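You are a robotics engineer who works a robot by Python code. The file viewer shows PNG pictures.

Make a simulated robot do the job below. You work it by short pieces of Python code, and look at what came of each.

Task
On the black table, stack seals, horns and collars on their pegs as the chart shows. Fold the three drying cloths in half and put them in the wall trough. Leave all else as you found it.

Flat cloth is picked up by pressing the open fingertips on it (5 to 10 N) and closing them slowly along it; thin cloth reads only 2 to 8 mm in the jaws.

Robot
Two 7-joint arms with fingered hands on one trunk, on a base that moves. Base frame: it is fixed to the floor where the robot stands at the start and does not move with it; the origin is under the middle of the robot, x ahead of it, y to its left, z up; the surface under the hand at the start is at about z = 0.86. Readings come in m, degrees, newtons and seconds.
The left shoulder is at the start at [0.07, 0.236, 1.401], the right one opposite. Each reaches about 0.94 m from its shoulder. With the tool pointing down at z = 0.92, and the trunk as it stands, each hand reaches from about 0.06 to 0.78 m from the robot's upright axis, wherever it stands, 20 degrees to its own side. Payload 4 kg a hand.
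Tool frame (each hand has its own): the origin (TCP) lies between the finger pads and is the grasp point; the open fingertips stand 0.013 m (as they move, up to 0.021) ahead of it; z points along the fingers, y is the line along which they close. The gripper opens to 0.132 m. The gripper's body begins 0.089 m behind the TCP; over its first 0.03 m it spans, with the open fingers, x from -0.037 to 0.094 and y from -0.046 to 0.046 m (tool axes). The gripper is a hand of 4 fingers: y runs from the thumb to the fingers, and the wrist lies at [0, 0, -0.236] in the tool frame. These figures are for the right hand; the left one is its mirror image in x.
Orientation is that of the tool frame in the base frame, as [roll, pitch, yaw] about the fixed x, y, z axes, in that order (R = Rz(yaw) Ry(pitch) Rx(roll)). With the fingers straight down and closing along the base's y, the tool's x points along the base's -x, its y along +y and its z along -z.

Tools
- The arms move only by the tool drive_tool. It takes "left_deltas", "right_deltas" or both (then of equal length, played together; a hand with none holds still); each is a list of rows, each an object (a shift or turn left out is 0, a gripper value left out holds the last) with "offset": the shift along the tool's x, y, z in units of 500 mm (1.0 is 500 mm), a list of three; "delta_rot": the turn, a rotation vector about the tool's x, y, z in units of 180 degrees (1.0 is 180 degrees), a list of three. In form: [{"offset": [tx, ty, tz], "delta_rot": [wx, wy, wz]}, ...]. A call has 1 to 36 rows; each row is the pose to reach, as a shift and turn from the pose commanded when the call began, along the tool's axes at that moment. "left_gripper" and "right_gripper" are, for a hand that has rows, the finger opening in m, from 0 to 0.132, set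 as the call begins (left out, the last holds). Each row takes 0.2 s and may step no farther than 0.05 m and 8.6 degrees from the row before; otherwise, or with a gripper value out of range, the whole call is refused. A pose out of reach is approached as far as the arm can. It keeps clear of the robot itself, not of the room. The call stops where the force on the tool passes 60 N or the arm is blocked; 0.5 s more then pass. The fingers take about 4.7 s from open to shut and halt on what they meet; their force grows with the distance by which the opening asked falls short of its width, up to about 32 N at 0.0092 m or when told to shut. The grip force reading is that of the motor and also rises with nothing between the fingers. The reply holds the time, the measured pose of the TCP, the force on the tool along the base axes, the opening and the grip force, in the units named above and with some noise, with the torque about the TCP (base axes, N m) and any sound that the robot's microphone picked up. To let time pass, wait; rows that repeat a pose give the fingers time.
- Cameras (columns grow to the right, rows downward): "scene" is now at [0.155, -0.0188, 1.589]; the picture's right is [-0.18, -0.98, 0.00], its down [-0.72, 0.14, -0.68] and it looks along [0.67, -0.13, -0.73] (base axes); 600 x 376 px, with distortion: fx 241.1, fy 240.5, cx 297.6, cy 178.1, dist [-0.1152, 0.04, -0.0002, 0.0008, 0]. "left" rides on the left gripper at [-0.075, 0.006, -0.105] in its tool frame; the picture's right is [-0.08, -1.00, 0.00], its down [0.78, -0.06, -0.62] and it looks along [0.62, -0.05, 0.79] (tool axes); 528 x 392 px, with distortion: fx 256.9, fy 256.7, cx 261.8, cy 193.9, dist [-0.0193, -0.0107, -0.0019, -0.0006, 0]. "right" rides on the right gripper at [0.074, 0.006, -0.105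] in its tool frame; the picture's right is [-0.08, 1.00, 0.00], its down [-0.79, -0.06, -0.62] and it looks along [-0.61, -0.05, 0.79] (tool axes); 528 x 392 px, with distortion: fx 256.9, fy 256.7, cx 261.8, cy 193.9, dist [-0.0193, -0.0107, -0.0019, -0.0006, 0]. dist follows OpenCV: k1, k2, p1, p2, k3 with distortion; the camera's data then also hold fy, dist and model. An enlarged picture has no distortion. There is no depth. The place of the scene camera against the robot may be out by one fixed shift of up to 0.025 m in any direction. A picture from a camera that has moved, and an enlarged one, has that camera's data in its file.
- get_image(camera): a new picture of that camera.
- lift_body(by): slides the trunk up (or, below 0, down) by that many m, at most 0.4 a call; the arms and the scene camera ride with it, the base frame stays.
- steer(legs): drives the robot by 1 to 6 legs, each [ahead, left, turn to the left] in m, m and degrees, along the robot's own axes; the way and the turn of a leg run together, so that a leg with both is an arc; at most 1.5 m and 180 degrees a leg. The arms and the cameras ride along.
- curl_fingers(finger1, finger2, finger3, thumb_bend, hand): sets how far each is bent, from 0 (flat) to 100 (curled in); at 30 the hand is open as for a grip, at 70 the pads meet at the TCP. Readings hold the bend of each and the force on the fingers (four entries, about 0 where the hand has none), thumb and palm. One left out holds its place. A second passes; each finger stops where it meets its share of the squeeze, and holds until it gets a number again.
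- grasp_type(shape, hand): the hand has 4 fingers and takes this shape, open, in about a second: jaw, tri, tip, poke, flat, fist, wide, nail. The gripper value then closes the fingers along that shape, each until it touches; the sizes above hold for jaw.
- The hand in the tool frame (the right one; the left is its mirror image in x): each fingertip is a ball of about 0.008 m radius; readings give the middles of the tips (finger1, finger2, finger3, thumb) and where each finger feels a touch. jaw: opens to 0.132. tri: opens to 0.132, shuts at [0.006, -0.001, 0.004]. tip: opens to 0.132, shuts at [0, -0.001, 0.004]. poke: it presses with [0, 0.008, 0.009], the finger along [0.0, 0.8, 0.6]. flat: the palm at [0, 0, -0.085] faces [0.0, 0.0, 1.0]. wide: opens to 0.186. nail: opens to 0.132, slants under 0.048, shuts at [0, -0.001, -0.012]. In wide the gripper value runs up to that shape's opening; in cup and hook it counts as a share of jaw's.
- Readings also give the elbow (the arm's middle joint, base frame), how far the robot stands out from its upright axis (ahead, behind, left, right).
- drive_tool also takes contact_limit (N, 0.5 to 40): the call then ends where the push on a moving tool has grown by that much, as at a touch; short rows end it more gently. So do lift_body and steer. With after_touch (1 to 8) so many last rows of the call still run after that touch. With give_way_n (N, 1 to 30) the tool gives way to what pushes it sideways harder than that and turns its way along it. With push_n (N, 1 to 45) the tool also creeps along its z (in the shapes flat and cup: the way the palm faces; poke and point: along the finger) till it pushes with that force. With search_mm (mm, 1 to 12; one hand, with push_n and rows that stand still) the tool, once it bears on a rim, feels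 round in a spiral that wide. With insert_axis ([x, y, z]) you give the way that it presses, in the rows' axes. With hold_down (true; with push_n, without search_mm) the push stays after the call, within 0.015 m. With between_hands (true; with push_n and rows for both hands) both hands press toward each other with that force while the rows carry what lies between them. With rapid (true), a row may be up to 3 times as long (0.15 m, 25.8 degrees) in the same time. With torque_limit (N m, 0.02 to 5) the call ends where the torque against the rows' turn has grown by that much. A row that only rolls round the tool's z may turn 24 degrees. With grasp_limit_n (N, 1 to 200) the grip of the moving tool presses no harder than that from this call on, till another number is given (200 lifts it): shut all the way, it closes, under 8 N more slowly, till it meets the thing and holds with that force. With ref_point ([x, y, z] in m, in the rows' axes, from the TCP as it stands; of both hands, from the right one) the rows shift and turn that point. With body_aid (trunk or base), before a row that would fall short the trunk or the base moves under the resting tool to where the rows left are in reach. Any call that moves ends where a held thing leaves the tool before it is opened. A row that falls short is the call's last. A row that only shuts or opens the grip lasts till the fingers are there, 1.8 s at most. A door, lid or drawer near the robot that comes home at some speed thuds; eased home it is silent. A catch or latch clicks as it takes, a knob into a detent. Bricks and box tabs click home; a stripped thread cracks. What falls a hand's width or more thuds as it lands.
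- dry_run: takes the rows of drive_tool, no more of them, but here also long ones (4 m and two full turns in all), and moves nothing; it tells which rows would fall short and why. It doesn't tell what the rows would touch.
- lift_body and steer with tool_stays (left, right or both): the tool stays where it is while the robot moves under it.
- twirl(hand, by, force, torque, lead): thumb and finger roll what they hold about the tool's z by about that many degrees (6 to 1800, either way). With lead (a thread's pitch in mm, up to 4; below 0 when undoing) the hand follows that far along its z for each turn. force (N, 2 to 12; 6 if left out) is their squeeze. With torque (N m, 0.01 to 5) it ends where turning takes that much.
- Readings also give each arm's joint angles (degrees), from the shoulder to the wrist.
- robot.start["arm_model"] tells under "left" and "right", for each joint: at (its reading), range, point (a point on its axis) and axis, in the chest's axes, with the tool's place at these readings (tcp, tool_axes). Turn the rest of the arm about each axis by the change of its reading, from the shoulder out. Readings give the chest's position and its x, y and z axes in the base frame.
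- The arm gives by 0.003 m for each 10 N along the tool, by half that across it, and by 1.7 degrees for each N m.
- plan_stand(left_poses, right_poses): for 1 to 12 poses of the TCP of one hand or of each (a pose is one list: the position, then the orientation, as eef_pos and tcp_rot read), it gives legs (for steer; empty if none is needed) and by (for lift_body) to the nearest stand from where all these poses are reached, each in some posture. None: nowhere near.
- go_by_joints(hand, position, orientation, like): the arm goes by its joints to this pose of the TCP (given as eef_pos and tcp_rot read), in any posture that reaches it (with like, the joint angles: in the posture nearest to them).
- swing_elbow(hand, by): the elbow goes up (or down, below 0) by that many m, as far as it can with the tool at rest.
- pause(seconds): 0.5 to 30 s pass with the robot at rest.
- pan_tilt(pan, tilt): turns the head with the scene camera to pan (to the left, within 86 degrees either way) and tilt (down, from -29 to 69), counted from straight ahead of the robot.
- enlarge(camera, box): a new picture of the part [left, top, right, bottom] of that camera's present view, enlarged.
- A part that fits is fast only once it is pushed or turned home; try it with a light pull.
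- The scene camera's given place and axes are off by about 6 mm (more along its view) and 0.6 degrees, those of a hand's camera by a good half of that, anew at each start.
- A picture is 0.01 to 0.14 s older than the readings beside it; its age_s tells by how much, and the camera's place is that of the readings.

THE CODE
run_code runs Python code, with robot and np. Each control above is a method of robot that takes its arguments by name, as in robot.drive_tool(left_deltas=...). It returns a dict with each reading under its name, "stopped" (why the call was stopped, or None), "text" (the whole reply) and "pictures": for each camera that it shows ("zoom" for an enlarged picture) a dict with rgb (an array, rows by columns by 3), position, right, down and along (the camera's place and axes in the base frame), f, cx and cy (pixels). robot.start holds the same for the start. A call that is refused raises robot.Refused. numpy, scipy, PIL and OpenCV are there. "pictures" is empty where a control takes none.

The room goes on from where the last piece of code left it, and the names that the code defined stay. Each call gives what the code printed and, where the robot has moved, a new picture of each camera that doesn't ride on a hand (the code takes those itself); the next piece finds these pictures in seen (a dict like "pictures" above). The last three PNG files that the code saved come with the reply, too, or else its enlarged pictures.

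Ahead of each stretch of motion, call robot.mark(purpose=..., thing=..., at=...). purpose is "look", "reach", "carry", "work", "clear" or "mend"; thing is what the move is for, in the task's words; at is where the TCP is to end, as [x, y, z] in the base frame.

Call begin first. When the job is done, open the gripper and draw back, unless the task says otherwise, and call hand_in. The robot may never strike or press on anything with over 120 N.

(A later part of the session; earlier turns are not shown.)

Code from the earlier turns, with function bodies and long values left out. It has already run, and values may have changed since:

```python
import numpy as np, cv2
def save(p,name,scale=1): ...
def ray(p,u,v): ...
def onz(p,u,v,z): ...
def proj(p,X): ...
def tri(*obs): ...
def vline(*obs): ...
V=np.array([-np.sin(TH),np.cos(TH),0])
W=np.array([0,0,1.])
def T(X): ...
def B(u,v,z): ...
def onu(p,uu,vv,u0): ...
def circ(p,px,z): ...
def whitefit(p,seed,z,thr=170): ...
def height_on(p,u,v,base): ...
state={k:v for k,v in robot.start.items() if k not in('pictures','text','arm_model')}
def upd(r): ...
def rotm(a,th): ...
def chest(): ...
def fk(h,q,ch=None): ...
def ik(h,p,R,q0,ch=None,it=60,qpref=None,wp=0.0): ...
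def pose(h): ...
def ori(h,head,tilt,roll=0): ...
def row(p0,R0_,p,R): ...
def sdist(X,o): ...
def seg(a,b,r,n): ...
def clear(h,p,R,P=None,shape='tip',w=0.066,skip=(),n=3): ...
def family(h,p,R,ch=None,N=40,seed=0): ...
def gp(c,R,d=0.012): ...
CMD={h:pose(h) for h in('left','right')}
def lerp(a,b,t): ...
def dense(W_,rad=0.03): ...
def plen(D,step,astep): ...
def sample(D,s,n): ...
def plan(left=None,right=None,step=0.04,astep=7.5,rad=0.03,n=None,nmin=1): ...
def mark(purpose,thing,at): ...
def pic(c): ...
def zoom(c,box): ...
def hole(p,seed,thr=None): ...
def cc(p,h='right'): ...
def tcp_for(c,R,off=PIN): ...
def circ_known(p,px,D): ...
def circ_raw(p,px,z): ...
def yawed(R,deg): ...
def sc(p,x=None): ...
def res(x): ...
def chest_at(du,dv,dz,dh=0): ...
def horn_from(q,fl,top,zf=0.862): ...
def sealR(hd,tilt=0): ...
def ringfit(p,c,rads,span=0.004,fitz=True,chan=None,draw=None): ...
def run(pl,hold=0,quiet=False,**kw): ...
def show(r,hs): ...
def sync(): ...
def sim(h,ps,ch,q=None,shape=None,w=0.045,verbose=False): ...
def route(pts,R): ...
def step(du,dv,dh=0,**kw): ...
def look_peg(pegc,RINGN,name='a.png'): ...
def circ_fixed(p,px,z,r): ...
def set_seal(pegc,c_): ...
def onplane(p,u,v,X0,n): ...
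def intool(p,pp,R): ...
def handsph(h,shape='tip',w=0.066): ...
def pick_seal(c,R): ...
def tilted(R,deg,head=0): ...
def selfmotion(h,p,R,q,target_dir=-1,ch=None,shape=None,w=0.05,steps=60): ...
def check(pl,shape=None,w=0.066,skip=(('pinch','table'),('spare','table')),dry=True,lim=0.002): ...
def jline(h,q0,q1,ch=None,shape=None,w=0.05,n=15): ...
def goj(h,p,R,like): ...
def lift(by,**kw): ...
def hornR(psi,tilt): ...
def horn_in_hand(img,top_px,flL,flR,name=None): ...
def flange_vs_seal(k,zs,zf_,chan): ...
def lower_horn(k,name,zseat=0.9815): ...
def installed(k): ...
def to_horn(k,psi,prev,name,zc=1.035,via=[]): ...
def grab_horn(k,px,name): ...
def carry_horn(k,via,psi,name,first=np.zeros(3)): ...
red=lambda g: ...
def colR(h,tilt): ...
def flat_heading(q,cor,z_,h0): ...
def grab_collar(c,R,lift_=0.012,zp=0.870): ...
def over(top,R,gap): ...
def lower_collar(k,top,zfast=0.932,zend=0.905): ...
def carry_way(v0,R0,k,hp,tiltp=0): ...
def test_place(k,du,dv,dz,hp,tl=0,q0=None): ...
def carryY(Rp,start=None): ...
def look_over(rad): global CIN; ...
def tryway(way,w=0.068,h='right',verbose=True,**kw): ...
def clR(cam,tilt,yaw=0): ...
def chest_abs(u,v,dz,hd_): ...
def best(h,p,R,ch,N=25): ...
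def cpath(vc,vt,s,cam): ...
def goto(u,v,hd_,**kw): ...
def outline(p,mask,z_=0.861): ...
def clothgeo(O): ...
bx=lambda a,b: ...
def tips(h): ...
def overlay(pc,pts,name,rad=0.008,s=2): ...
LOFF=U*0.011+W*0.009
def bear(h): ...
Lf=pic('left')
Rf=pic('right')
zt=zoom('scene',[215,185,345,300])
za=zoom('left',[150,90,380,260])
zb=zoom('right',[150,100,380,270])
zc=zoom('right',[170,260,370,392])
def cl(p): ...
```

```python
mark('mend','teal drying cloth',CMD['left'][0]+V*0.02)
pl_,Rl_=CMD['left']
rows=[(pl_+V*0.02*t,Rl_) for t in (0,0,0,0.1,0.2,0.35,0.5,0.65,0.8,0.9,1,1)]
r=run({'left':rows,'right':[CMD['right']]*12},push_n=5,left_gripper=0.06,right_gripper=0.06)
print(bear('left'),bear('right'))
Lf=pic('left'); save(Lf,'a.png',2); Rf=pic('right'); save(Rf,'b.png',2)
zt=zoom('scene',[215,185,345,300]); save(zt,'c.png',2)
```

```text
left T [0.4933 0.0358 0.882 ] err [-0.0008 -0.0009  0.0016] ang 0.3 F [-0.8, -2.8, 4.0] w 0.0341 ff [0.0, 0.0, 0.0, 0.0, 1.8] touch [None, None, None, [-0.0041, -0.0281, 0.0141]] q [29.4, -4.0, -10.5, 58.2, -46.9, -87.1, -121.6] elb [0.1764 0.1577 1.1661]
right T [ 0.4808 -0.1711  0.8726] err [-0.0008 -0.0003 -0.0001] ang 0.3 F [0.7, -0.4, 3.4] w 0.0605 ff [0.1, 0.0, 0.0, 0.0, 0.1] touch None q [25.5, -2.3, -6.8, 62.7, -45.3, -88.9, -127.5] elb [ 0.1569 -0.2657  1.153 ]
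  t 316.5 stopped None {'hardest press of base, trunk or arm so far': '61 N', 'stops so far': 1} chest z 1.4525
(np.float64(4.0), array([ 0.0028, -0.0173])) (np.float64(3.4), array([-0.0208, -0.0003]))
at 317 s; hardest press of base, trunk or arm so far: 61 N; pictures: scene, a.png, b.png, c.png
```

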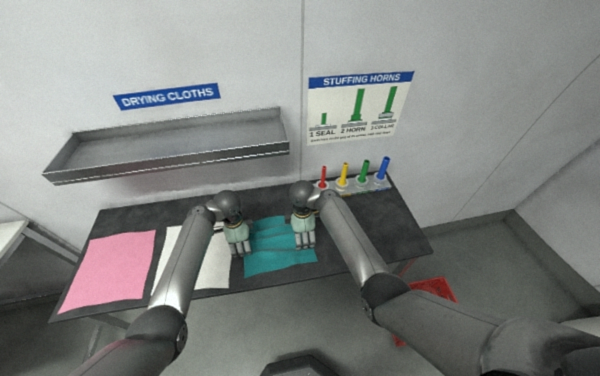

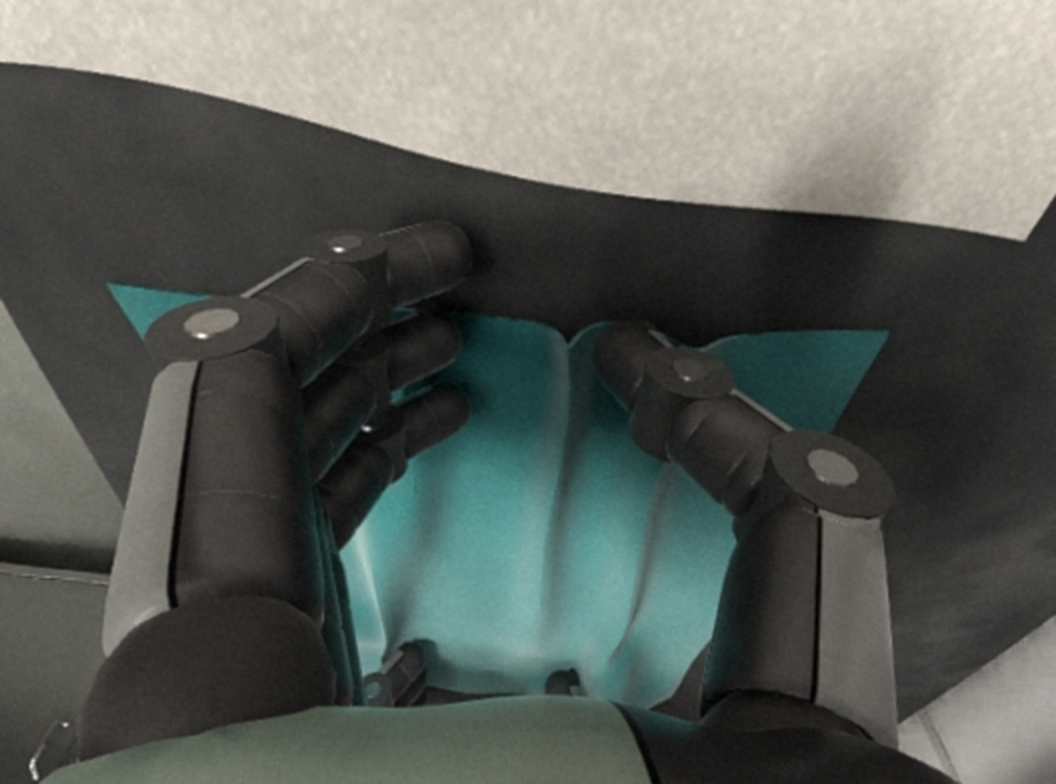

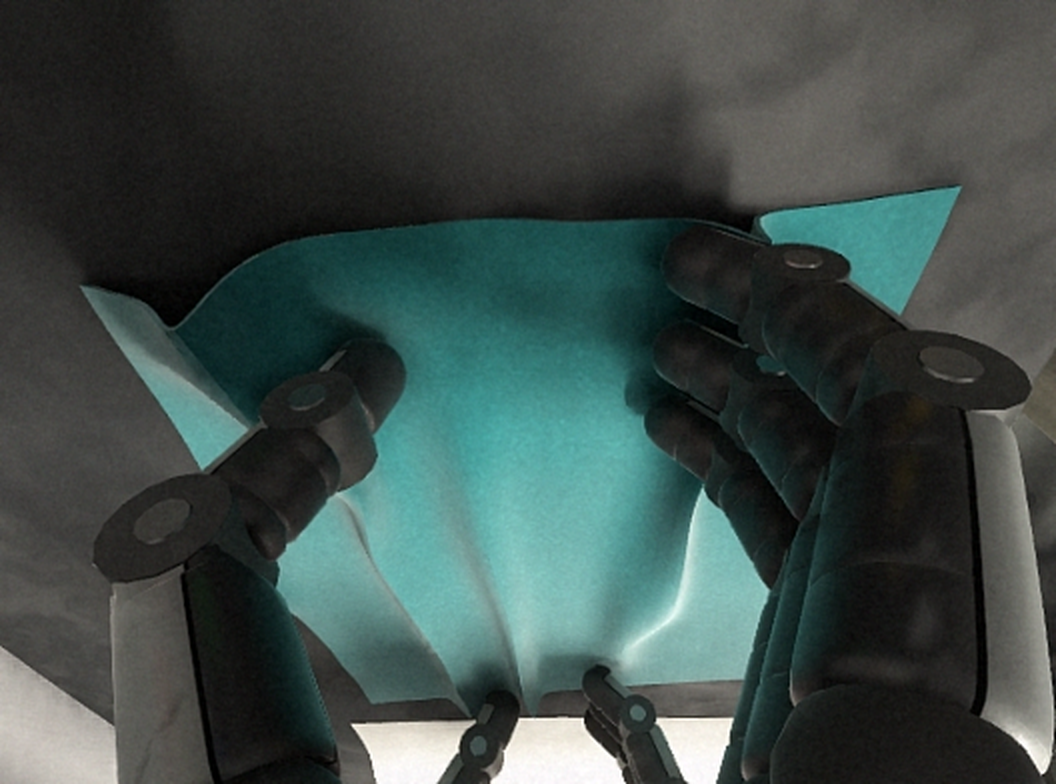

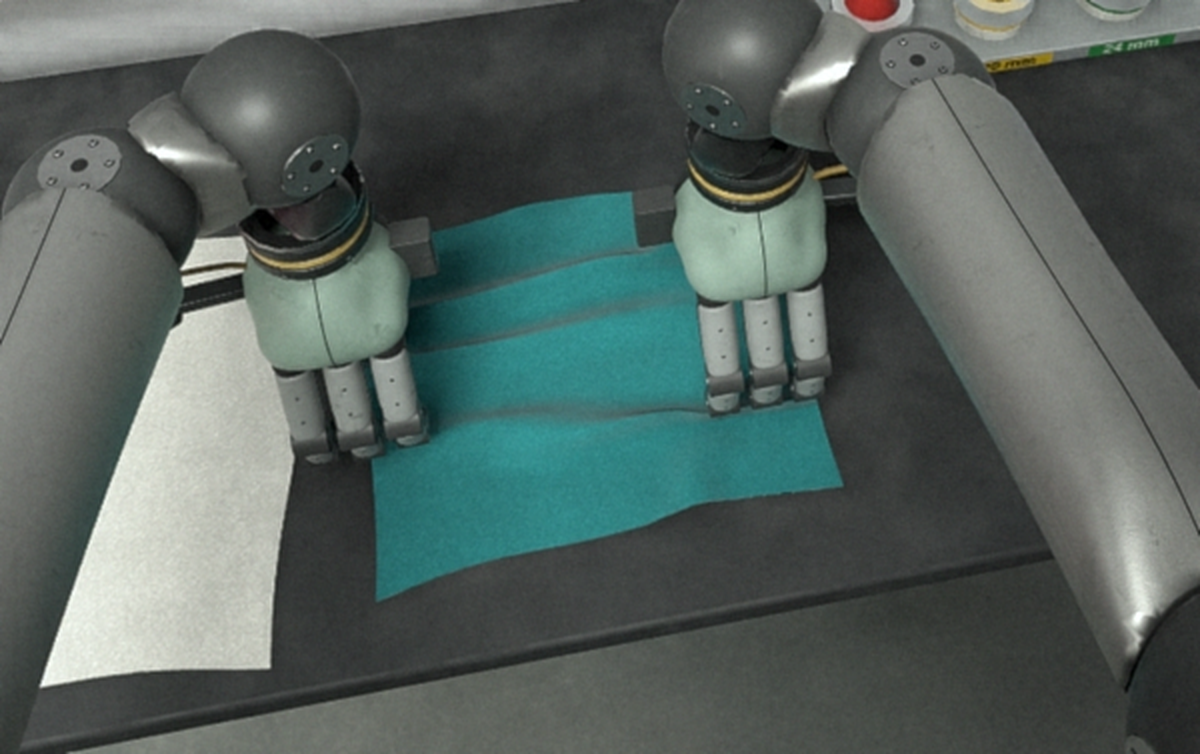

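```python
za=zoom('right',[20,70,260,200]); save(za,'a.png',2)
zb=zoom('right',[290,60,500,180]); save(zb,'b.png',2)
zc=zoom('left',[230,110,460,230]); save(zc,'c.png',2)
print(state['left_fingertips'],state['left_bend'])
```

```text
[[-0.0229, 0.0226, 0.0048], [0.0008, 0.026, 0.0045], [0.023, 0.0229, 0.0049], [0.0, -0.026, 0.0028]] [61.0, 59.0, 61.0, 60.0]
at 317 s; hardest press of base, trunk or arm so far: 61 N; pictures: a.png, b.png, c.png
```

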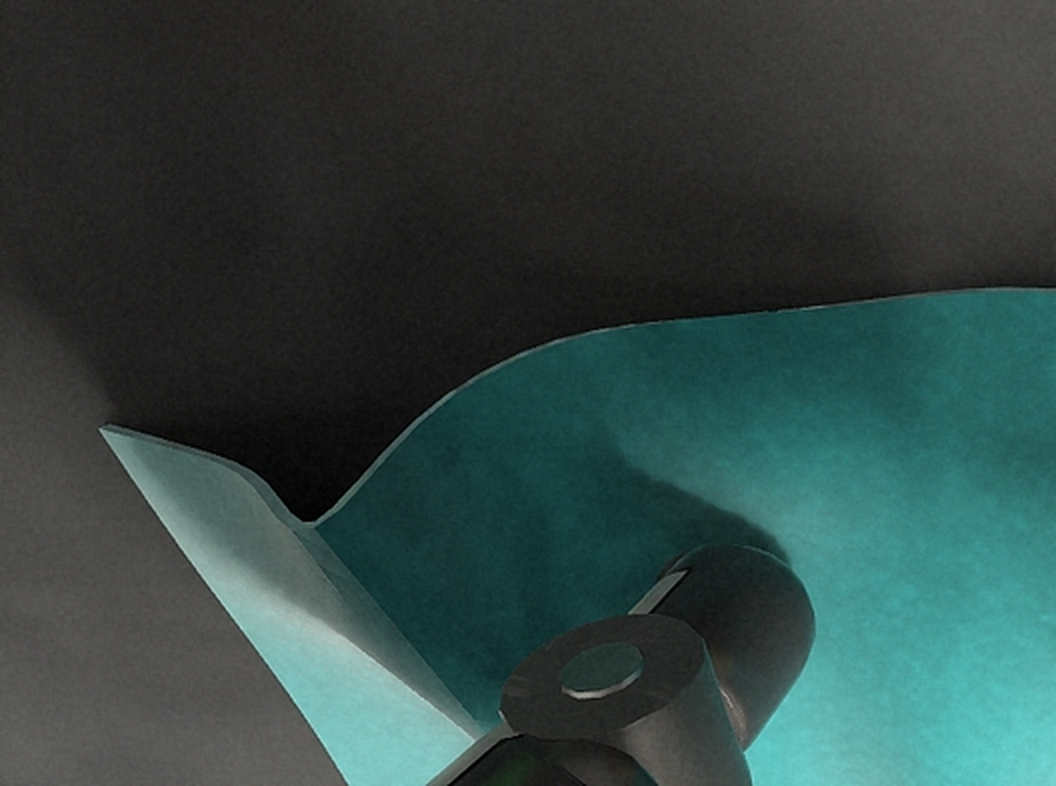

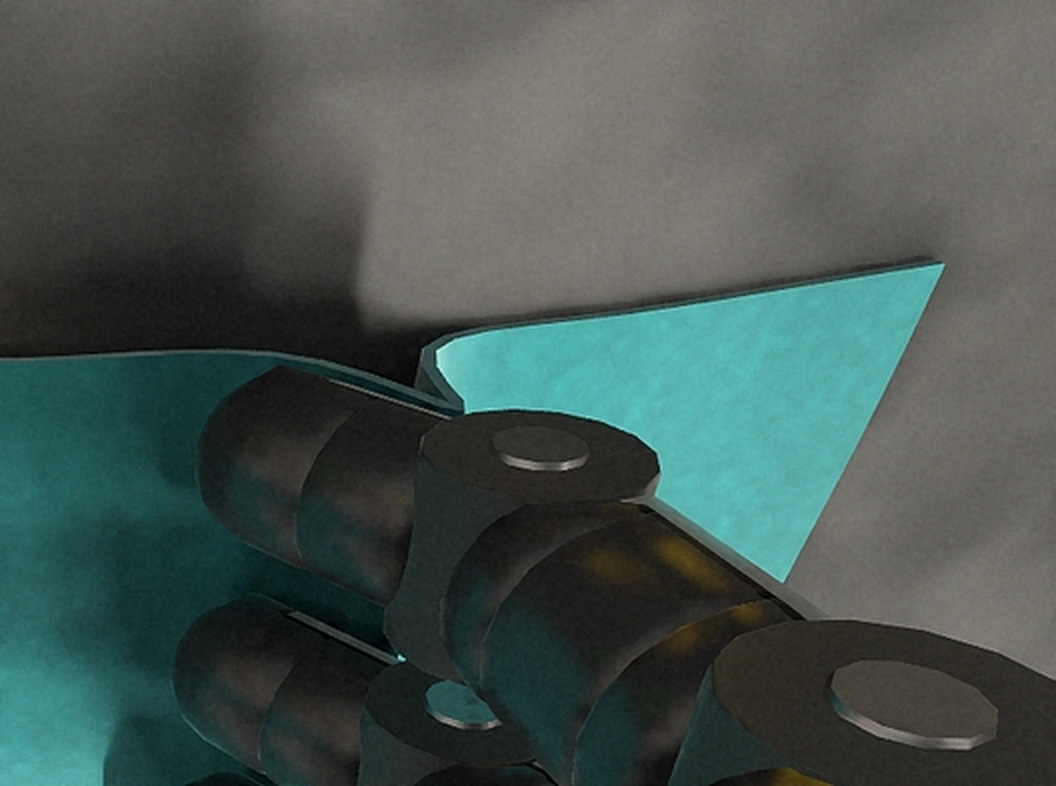

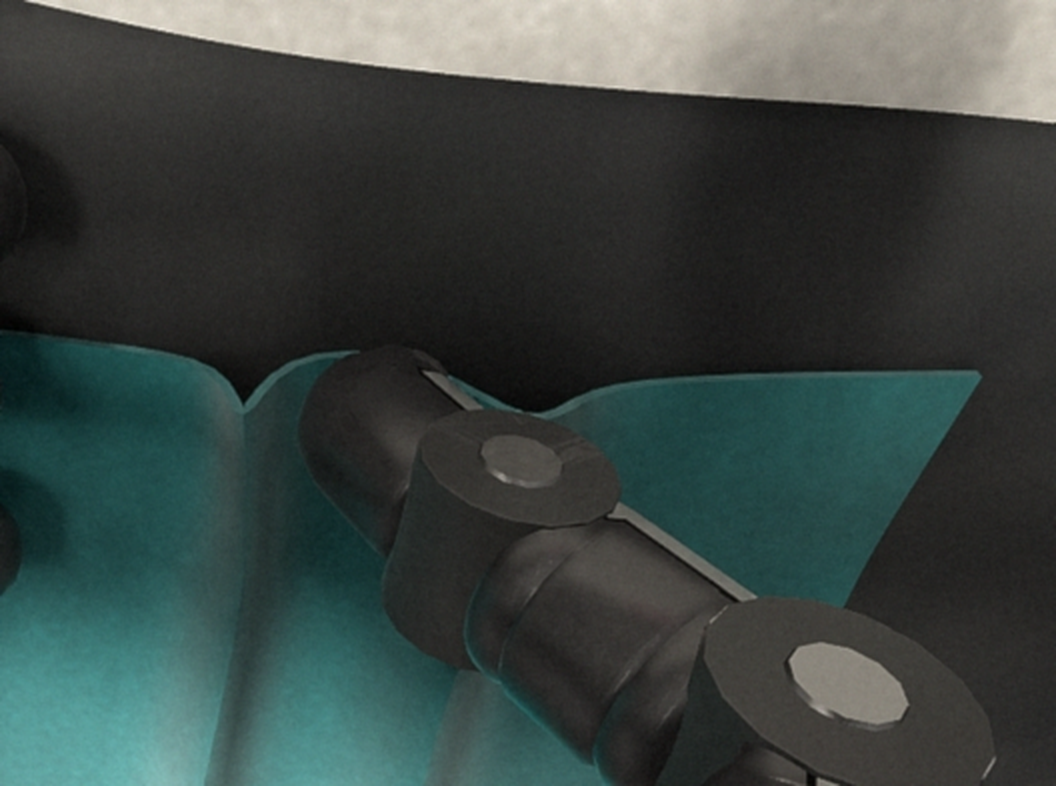

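```python
def onv(p,x,y,v0):
    o,d=ray(p,x,y); return o+d*(v0-o@V)/(d@V)
A=cc(za); Bq=cc(zb); C=cl(zc)
far=[(100,428),(170,448),(230,468),(265,495),(290,518),(312,526),(340,505),(380,460),(430,412),(490,373),(560,343),(640,325),(760,312),(900,297),(1000,290)]
for x,y in [far[0],far[-4],far[-1]]: print(T(onz(A,x/2,y/2,0.861)))
near=[(945,264),(800,286),(620,312),(490,331),(445,343),(432,358),(445,385),(468,410),(420,395),(340,367),(260,353),(150,353),(0,360)]
for x,y in [near[0],near[3],near[-3],near[-1]]: print(T(onz(Bq,x/2,y/2,0.861)))
for v0 in (-0.200,-0.203):
    P=np.array([T(onv(A,x/2,y/2,v0)) for x,y in far]); L=np.linalg.norm(np.diff(P,axis=0),axis=1).sum(); print('far',v0,P[0],P[-1],L,P[:,2].max(),'mid at',P[-1,0]-(0.125-L))
    P=np.array([T(onv(Bq,x/2,y/2,v0-0.003)) for x,y in near]); L=np.linalg.norm(np.diff(P,axis=0),axis=1).sum(); print('near',v0,P[0],P[-1],L,P[:,2].max(),'mid at',P[-1,0]+(0.125-L))
lf=[(981,373),(800,375),(640,383),(585,398),(545,414),(500,405),(450,380),(400,358),(345,353),(300,360),(268,380),(243,410),(228,380),(195,360),(120,345),(0,332)]
for x,y in [lf[0],lf[2],lf[8],lf[-1]]: print(T(onz(C,x/2,y/2,0.861)))
print('NL',T(onz(cl(Lf),107/2,283/2,0.861)),T(onz(cl(Lf),205/2,295/2,0.861)))
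for v0 in (0.038,0.040):
    P=np.array([T(onv(C,x/2,y/2,v0)) for x,y in lf]); L=np.linalg.norm(np.diff(P,axis=0),axis=1).sum(); print('left far',v0,P[0],P[-1],L,P[:,2].max(),'mid at',P[-1,0]-(0.125-L))
```

```text
[ 0.5841 -0.1987  0.861 ]
[ 0.5228 -0.2048  0.861 ]
[ 0.4856 -0.2053  0.861 ]
[ 0.3852 -0.2043  0.861 ]
[ 0.4235 -0.2018  0.861 ]
[ 0.4438 -0.2016  0.861 ]
[ 0.4671 -0.203   0.861 ]
far -0.2 [ 0.581  -0.2     0.8642] [ 0.4867 -0.2     0.846 ] 0.1354435113192931 0.8892088628783776 mid at 0.4971057384654448
near -0.2 [ 0.382  -0.203   0.8572] [ 0.4671 -0.203   0.8611] 0.10529063056611888 0.8798994883303741 mid at 0.48684519111698066
far -0.203 [ 0.5739 -0.203   0.8715] [ 0.4861 -0.203   0.8545] 0.12613285236771238 0.8947887463415873 mid at 0.4871935642950489
near -0.203 [ 0.3891 -0.206   0.8656] [ 0.4679 -0.206   0.8692] 0.0975184670607689 0.8865784415504491 mid at 0.49541280455139397
[0.5801 0.0468 0.861 ]
[0.5409 0.042  0.861 ]
[0.5055 0.043  0.861 ]
[0.4655 0.0424 0.861 ]
NL [0.3758 0.0435 0.861 ] [0.4003 0.0421 0.861 ]
left far 0.038 [0.5941 0.038  0.8451] [0.4648 0.038  0.8536] 0.15030667690870037 0.8668935985964042 mid at 0.49007613908518516
left far 0.04 [0.5909 0.04   0.8488] [0.4651 0.04   0.857 ] 0.14618941741400354 0.8699178940821622 mid at 0.48629693995671547
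at 317 s; hardest press of base, trunk or arm so far: 61 N; pictures: none, as the robot has not moved
```

```python
RRc=clR('out',-1.5); RLc=clR('out',-0.5)
pR=B(0.489,-0.168,0.873); pL=B(0.482,0.006,0.873)+LOFF
mark('mend','teal drying cloth',pR)
l0,r0=CMD['left'][0],CMD['right'][0]
pl={'left':[(l0+W*0.008,RLc),(l0+W*0.022-V*0.005,RLc),(pL+W*0.026+V*0.008,RLc),(pL+W*0.026,RLc)],'right':[(r0+W*0.008,RRc),(r0+W*0.02,RRc),(pR+W*0.026,RRc),(pR+W*0.026,RRc)]}
assert check(pl,w=0.06)
r=run(pl)
Lf=pic('left'); save(Lf,'a.png',2); Rf=pic('right'); save(Rf,'b.png',2)
zt=zoom('scene',[215,185,345,300]); save(zt,'c.png',2)
```

```text
left 4 rows; ikerr 0.000 q [  31.   -7.  -10.   59.  -47.  -91. -120.] margins [ 96.  16. 137.  56.  36.  24.  50.] elbow [0.1822 0.1367 1.1738] [(0.044, 2, 'fore', 'tfloor'), (0.044, 2, 'fore', 'tlip'), (0.044, 2, 'wrist', 'tfloor'), (0.044, 2, 'wrist', 'tlip'), (0.065, 2, 'body', 'tfloor')]
right 4 rows; ikerr 0.000 q [  28.   -4.   -3.   63.  -47.  -93. -128.] margins [ 92.  19. 142.  60.  37.  22.  44.] elbow [ 0.1669 -0.2551  1.1608] [(0.048, 2, 'fore', 'tR'), (0.048, 2, 'fore', 'tfloor'), (0.048, 2, 'fore', 'tlip'), (0.048, 2, 'wrist', 'tR'), (0.048, 2, 'wrist', 'tfloor')]
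['every row is in reach']
left T [0.4921 0.0085 0.9057] err [-0.0009  0.0025 -0.0023] ang 0.1 F [0.0, 0.3, 0.0] w 0.0593 ff [0.0, 0.0, 0.0, 0.1, 0.0] touch None q [29.8, -7.3, -10.1, 60.3, -48.0, -91.8, -119.5] elb [0.1776 0.1379 1.169 ]
right T [ 0.4878 -0.1675  0.8974] err [-0.0012  0.0005 -0.0016] ang 0.2 F [-0.3, -0.4, 0.1] w 0.0595 ff [0.0, 0.1, 0.0, 0.1, 0.0] touch None q [26.6, -4.8, -2.9, 64.3, -47.4, -93.9, -127.9] elb [ 0.1626 -0.2527  1.1568]
  t 317.8 stopped None {'hardest press of base, trunk or arm so far': '61 N', 'stops so far': 1} chest z 1.4522
at 318 s; hardest press of base, trunk or arm so far: 61 N; pictures: scene, a.png, b.png, c.png
```

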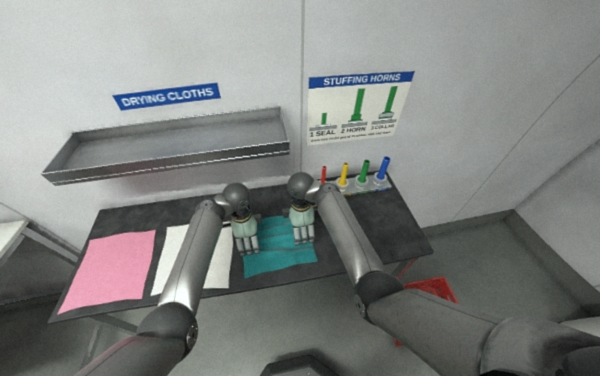

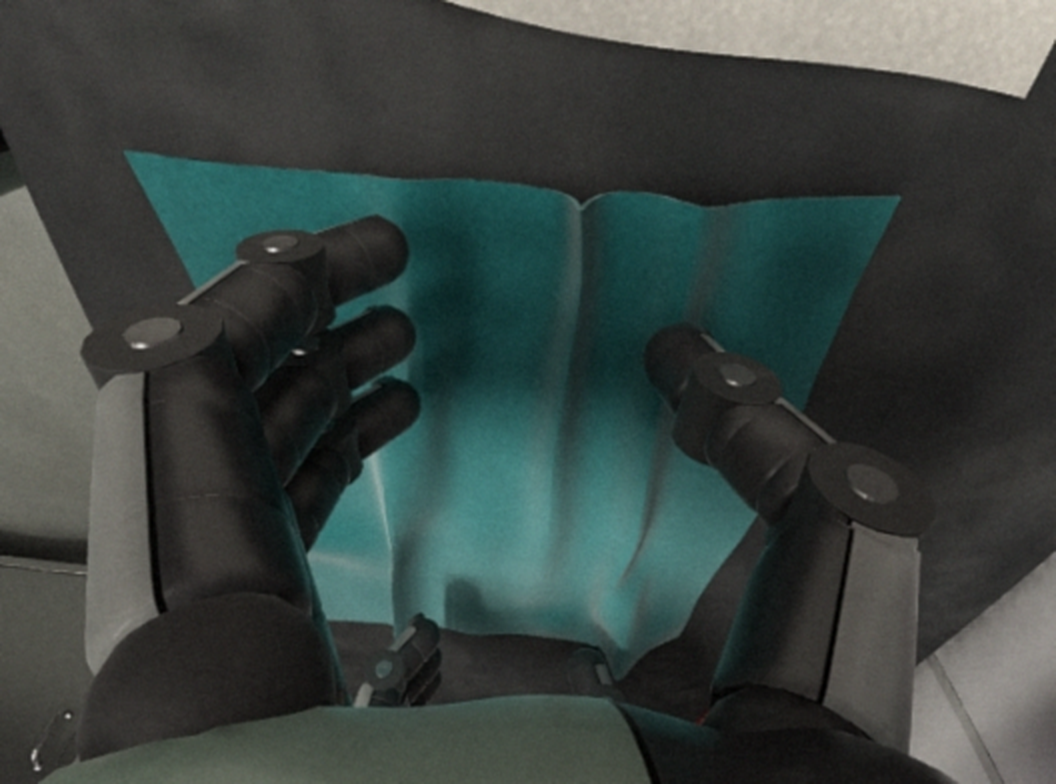

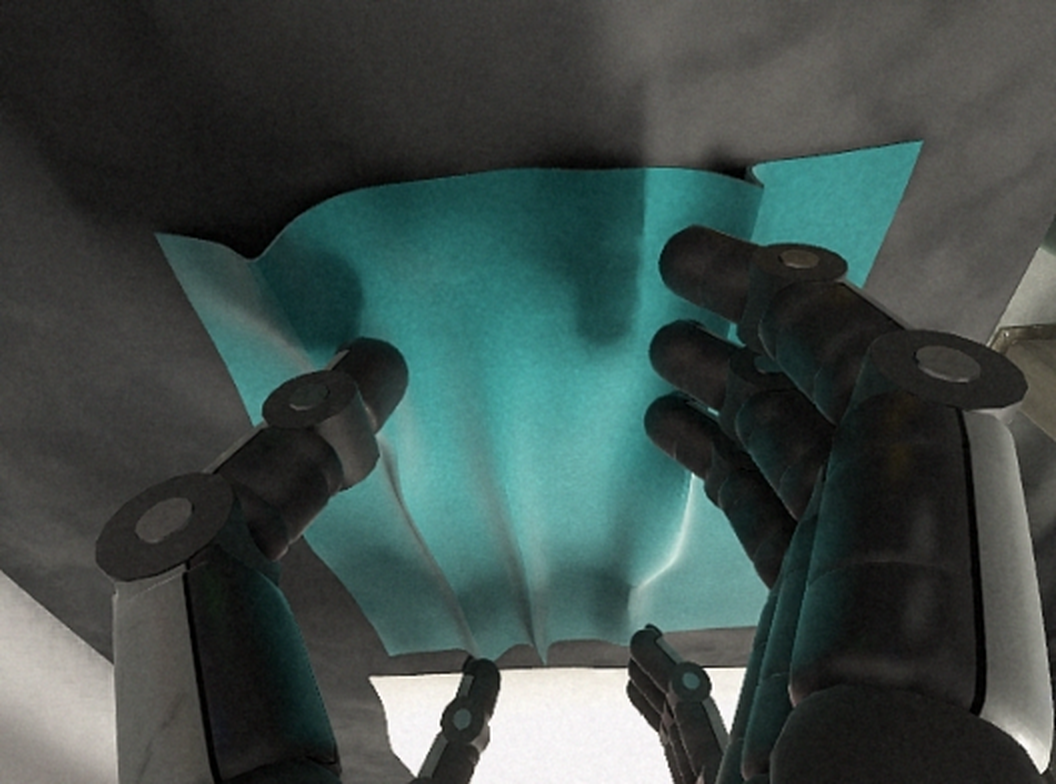

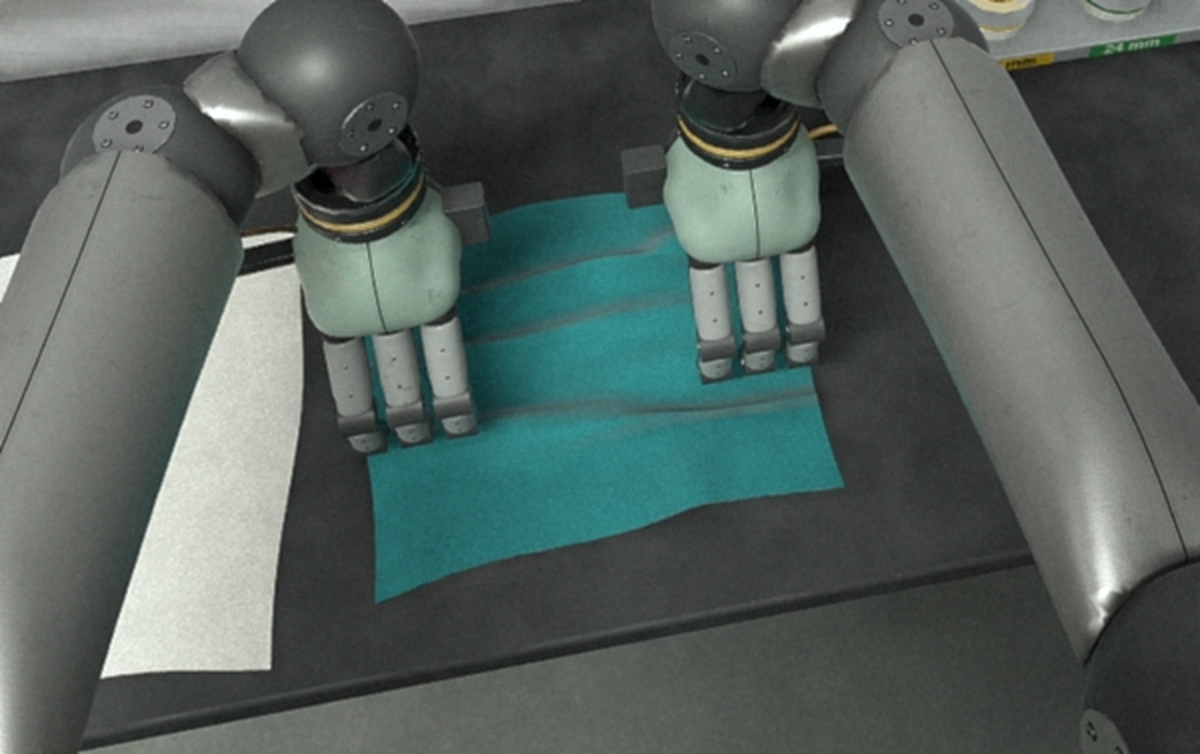

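```python
q=cl(Lf)
for nm,(x,y) in {'NL':(124,151),'r2 foot':(545,187),'r2':(581,208),'r2 foot far':(615,192),'r1':(712,207),'FL':(901,196)}.items(): print(nm,T(onz(q,x/2,y/2,0.861)))
for nm,(x,y) in {'FR':(156,233),'NR':(923,140),'FL':(389,655)}.items(): print(nm,T(onz(cc(Rf),x/2,y/2,0.861)))
print('ridge2 apex',tri((q,581/2,208/2),(cc(Rf),545/2,666/2))); X,_=tri((q,581/2,208/2),(cc(Rf),545/2,666/2)); print(T(X))
X,_=tri((q,712/2,207/2),(cc(Rf),474/2,664/2)); print(T(X),_)
```

```text
NL [0.3743 0.0427 0.861 ]
r2 foot [0.4846 0.0416 0.861 ]
r2 [0.495  0.0369 0.861 ]
r2 foot far [0.5034 0.0419 0.861 ]
r1 [0.5306 0.0402 0.861 ]
FL [0.5812 0.0478 0.861 ]
FR [ 0.5837 -0.1973  0.861 ]
NR [ 0.3849 -0.2038  0.861 ]
FL [0.5802 0.0456 0.861 ]
ridge2 apex (array([ 0.4937, -0.0371,  0.8739]), [9.285104032307483e-05, 9.285104032319148e-05])
[0.4934 0.0411 0.8739]
[0.5296 0.0425 0.8693] [0.002070421026328482, 0.0020704210263283625]
at 318 s; hardest press of base, trunk or arm so far: 61 N; pictures: none, as the robot has not moved
```

```python
pR=B(0.486,-0.168,0.873); pL=B(0.482,0.008,0.873)+LOFF
mark('reach','teal drying cloth',pR)
r=run({'left':[(pL+W*0.012,RLc),(pL+W*0.002,RLc)],'right':[(pR+W*0.012,RRc),(pR+W*0.002,RRc)]},quiet=True)
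r=run({h:[CMD[h]]*4 for h in('left','right')},push_n=6)
print(bear('left'),bear('right'))
mark('work','teal drying cloth',pR)
r=run({h:[CMD[h]]*4 for h in('left','right')},push_n=6,left_gripper=0.010,right_gripper=0.010,grasp_limit_n=7.5)
print(bear('left'),bear('right'),state['left_finger_force'],state['right_finger_force'])
print(state['left_fingertips'],state['left_bend']); print(state['right_fingertips'],state['right_bend'])
def views():
    global Lf,Rf,zt
    Lf=pic('left'); save(Lf,'a.png',2); Rf=pic('right'); save(Rf,'b.png',2)
views(); zt=zoom('scene',[215,185,345,300]); save(zt,'c.png',2)
```

```text
left T [0.4939 0.0067 0.8823] err [ 0.0001 -0.0002 -0.0014] ang 0.7 F [-0.8, 0.7, 7.9] w 0.0593 ff [0.1, 0.0, 0.1, 0.1, 0.0] touch None q [31.1, -5.2, -15.1, 55.5, -45.0, -85.3, -119.3] elb [0.1841 0.1477 1.1729]
right T [ 0.4868 -0.1685  0.8723] err [-0.0004  0.0001 -0.0019] ang 0.0 F [-1.0, -0.6, 6.2] w 0.0598 ff [0.0, 0.0, 0.1, 0.1, 1.3] touch [None, None, None, [-0.0024, -0.044, 0.0135]] q [27.4, -2.2, -7.6, 59.7, -45.2, -87.7, -127.1] elb [ 0.167 -0.266  1.159]
  t 320.0 stopped None {'hardest press of base, trunk or arm so far': '61 N', 'stops so far': 1} chest z 1.4523
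(np.float64(7.9), array([0.0368, 0.002 ])) (np.float64(6.2), array([-0.0244, -0.0006]))
left T [0.4945 0.0071 0.8814] err [ 0.0006  0.0004 -0.0009] ang 0.2 F [1.3, -0.5, 3.8] w 0.0242 ff [0.0, 0.0, 0.0, 0.0, 0.0] touch None q [31.4, -5.3, -15.0, 55.0, -45.0, -85.2, -119.4] elb [0.186  0.1472 1.174 ]
right T [ 0.4856 -0.1683  0.8719] err [-0.0011  0.0002 -0.0004] ang 0.1 F [-3.4, 0.5, 6.5] w 0.0142 ff [0.1, 0.0, 0.0, 0.0, 0.0] touch None q [27.2, -2.2, -7.6, 60.2, -45.4, -88.0, -127.0] elb [ 0.1648 -0.2655  1.1581]
  t 322.5 stopped None {'hardest press of base, trunk or arm so far': '61 N', 'stops so far': 1} chest z 1.4522
(np.float64(3.8), array([ 0.0224, -0.0071])) (np.float64(6.5), array([-0.0198, -0.0125])) 7.5 8.2
[[-0.0227, 0.0136, 0.0037], [0.0002, 0.0114, 0.0032], [0.0228, 0.0137, 0.0045], [-0.0005, -0.0217, 0.0022]] [67.0, 68.0, 68.0, 60.0]
[[0.0224, 0.0213, 0.0049], [0.0001, 0.0105, 0.0041], [-0.0232, 0.0126, 0.0041], [-0.0004, -0.0104, 0.0008]] [62.0, 69.0, 68.0, 67.0]
at 323 s; hardest press of base, trunk or arm so far: 61 N; pictures: scene, a.png, b.png, c.png
```

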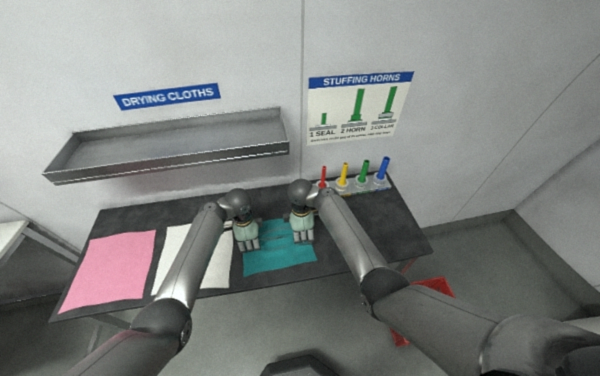

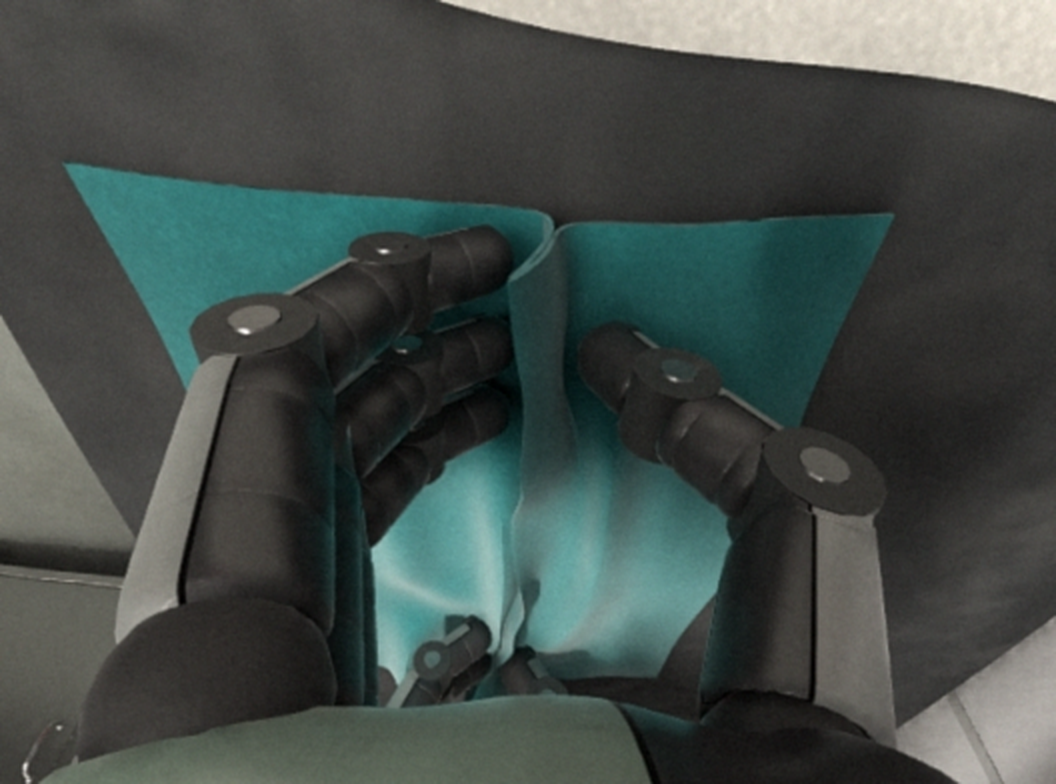

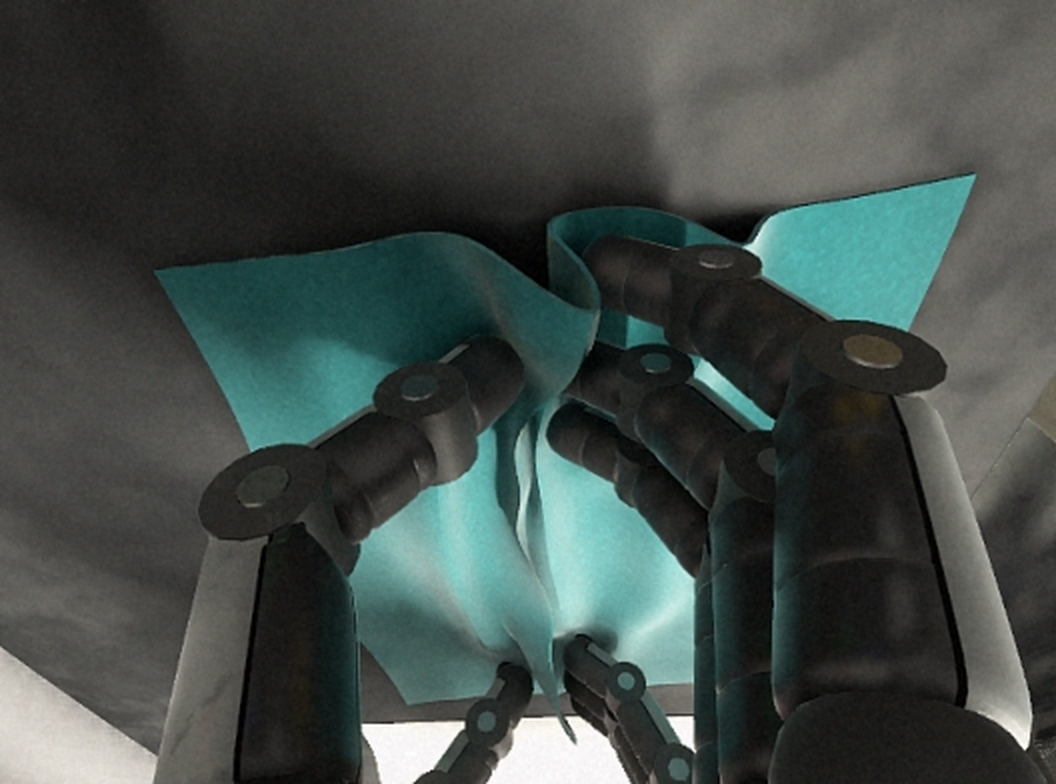

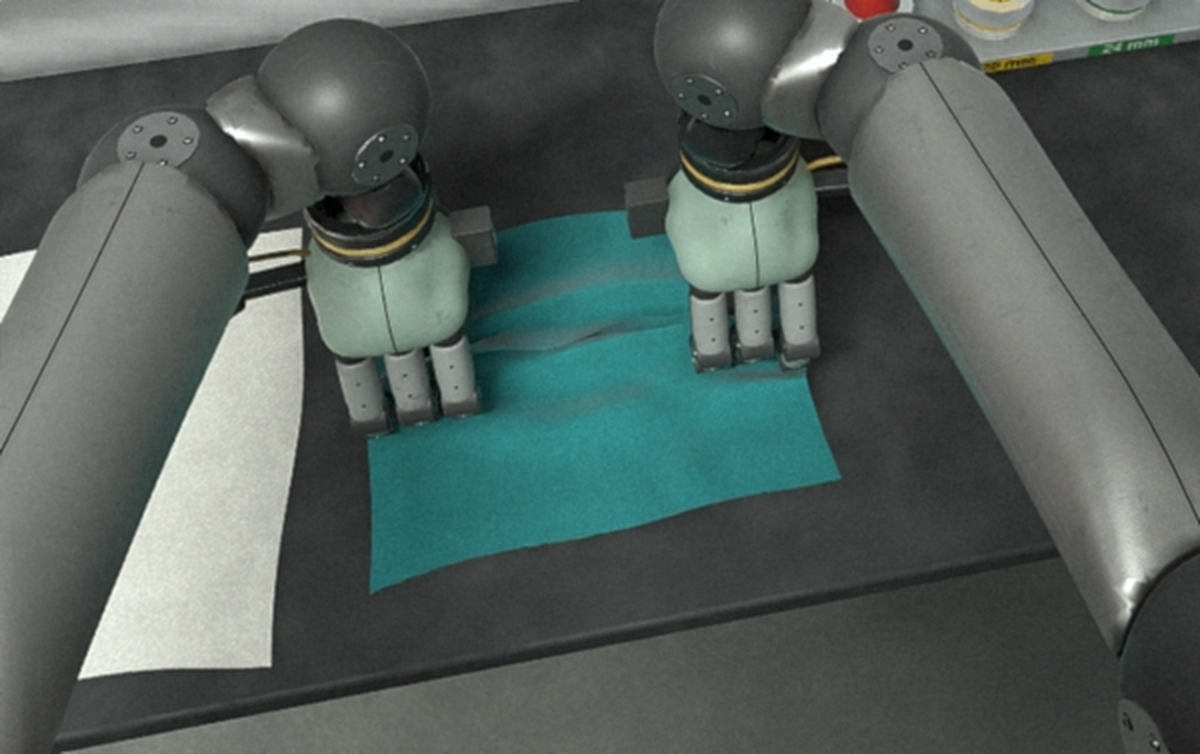

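```python
q=cl(Lf)
for nm,(x,y) in {'NL':(64,163),'base':(555,222),'FL':(894,213)}.items(): print(nm,T(onz(q,x/2,y/2,0.861)))
X,e=tri((q,510/2,281/2),(cc(Rf),575/2,744/2)); print('apex',T(X),e)
for nm,(x,y) in {'FR':(154,271),'NR':(976,173),'far foot':(430,232),'near foot':(600,207),'near2':(550,222),'near3':(790,208),'FL':(408,705)}.items(): print(nm,T(onz(cc(Rf),x/2,y/2,0.861)))
print(T(onv(cc(Rf),597/2,312/2,-0.197)),T(onv(cc(Rf),750/2,248/2,-0.2)))
```

```text
NL [0.3794 0.0452 0.861 ]
base [0.4879 0.0398 0.861 ]
FL [0.5652 0.0485 0.861 ]
apex [0.479  0.0364 0.8857] [0.0006819063462568938, 0.0006819063462569275]
FR [ 0.5686 -0.1978  0.861 ]
NR [ 0.3886 -0.2045  0.861 ]
far foot [ 0.5048 -0.201   0.861 ]
near foot [ 0.4682 -0.2033  0.861 ]
near2 [ 0.4789 -0.2009  0.861 ]
near3 [ 0.4274 -0.1997  0.861 ]
FL [0.5643 0.0463 0.861 ]
[ 0.4732 -0.197   0.8938] [ 0.4431 -0.2     0.8801]
at 323 s; hardest press of base, trunk or arm so far: 61 N; pictures: none, as the robot has not moved
```

```python
mark('mend','teal drying cloth',B(0.473,-0.168,0.872))
l0,r0=CMD['left'][0],CMD['right'][0]
RLc=clR('out',0.7); RRc=clR('out',-1.0)
pL=B(0.477,0.007,0.873)+LOFF; pR=B(0.473,-0.168,0.873)
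r=run({'left':[(l0+W*0.007,RLc)],'right':[(r0+W*0.007,RRc)]},quiet=True)
pl={'left':[(l0+(pL-l0)*t+W*0.006,RLc) for t in(0.3,0.65,1)],'right':[(r0+(pR-r0)*t+W*0.006,RRc) for t in(0.3,0.65,1)]}
r=run(pl,left_gripper=0.027,right_gripper=0.029)
r=run({'left':[(pL+W*0.002,RLc)]*5,'right':[(pR+W*0.002,RRc)]*5},push_n=5)
print(bear('left'),bear('right'),state['left_moment'],state['right_moment'])
print(np.round([T(x-LOFF) for x in tips('left')],4)); print(np.round([T(x) for x in tips('right')],4))
views()
```

```text
left T [0.4872 0.007  0.8882] err [-0.0008 -0.      0.0002] ang 0.2 F [-0.1, 0.0, -0.1] w 0.0266 ff [0.1, 0.1, 0.0, 0.0, 0.1] touch None q [28.8, -5.5, -13.7, 59.9, -47.1, -87.6, -118.1] elb [0.173  0.1471 1.165 ]
right T [ 0.4727 -0.1688  0.8798] err [-0.0003 -0.0008  0.0008] ang 0.3 F [0.3, -0.1, -0.4] w 0.0288 ff [0.1, 0.0, 0.0, 0.1, 0.1] touch None q [23.7, -3.3, -4.8, 66.3, -48.3, -91.1, -126.1] elb [ 0.1468 -0.261   1.148 ]
  t 325.1 stopped None {'hardest press of base, trunk or arm so far': '61 N', 'stops so far': 1} chest z 1.4525
left T [0.4893 0.0064 0.8825] err [ 0.0013 -0.0006 -0.0015] ang 0.5 F [-2.3, 1.2, 7.0] w 0.0269 ff [0.1, 0.0, 0.0, 0.1, 0.0] touch None q [29.9, -4.9, -15.4, 57.6, -46.1, -85.6, -118.4] elb [0.1788 0.1489 1.1681]
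right T [ 0.4735 -0.1675  0.8727] err [ 0.0005  0.0005 -0.0023] ang 0.4 F [-0.8, -0.7, 4.8] w 0.0288 ff [0.1, 0.0, 0.1, 0.1, 1.0] touch [None, None, None, [-0.0029, -0.026, 0.0138]] q [24.8, -2.6, -6.6, 63.5, -47.1, -89.5, -125.9] elb [ 0.1535 -0.264   1.151 ]
  t 326.6 stopped None {'hardest press of base, trunk or arm so far': '61 N', 'stops so far': 1} chest z 1.4523
(np.float64(7.0), array([-0.0133,  0.0109])) (np.float64(4.8), array([ 0.001 , -0.0062])) [0.09, 0.08, 0.05] [-0.03, 0.0, 0.02]
[[ 0.4567  0.0297  0.8681]
 [ 0.4569  0.0063  0.8688]
 [ 0.4555 -0.0164  0.8688]
 [ 0.5015  0.0061  0.8696]]
[[ 0.4505 -0.1903  0.8685]
 [ 0.4507 -0.1671  0.8682]
 [ 0.4509 -0.1447  0.8681]
 [ 0.4978 -0.1673  0.869 ]]
at 327 s; hardest press of base, trunk or arm so far: 61 N; pictures: scene, a.png, b.png
```

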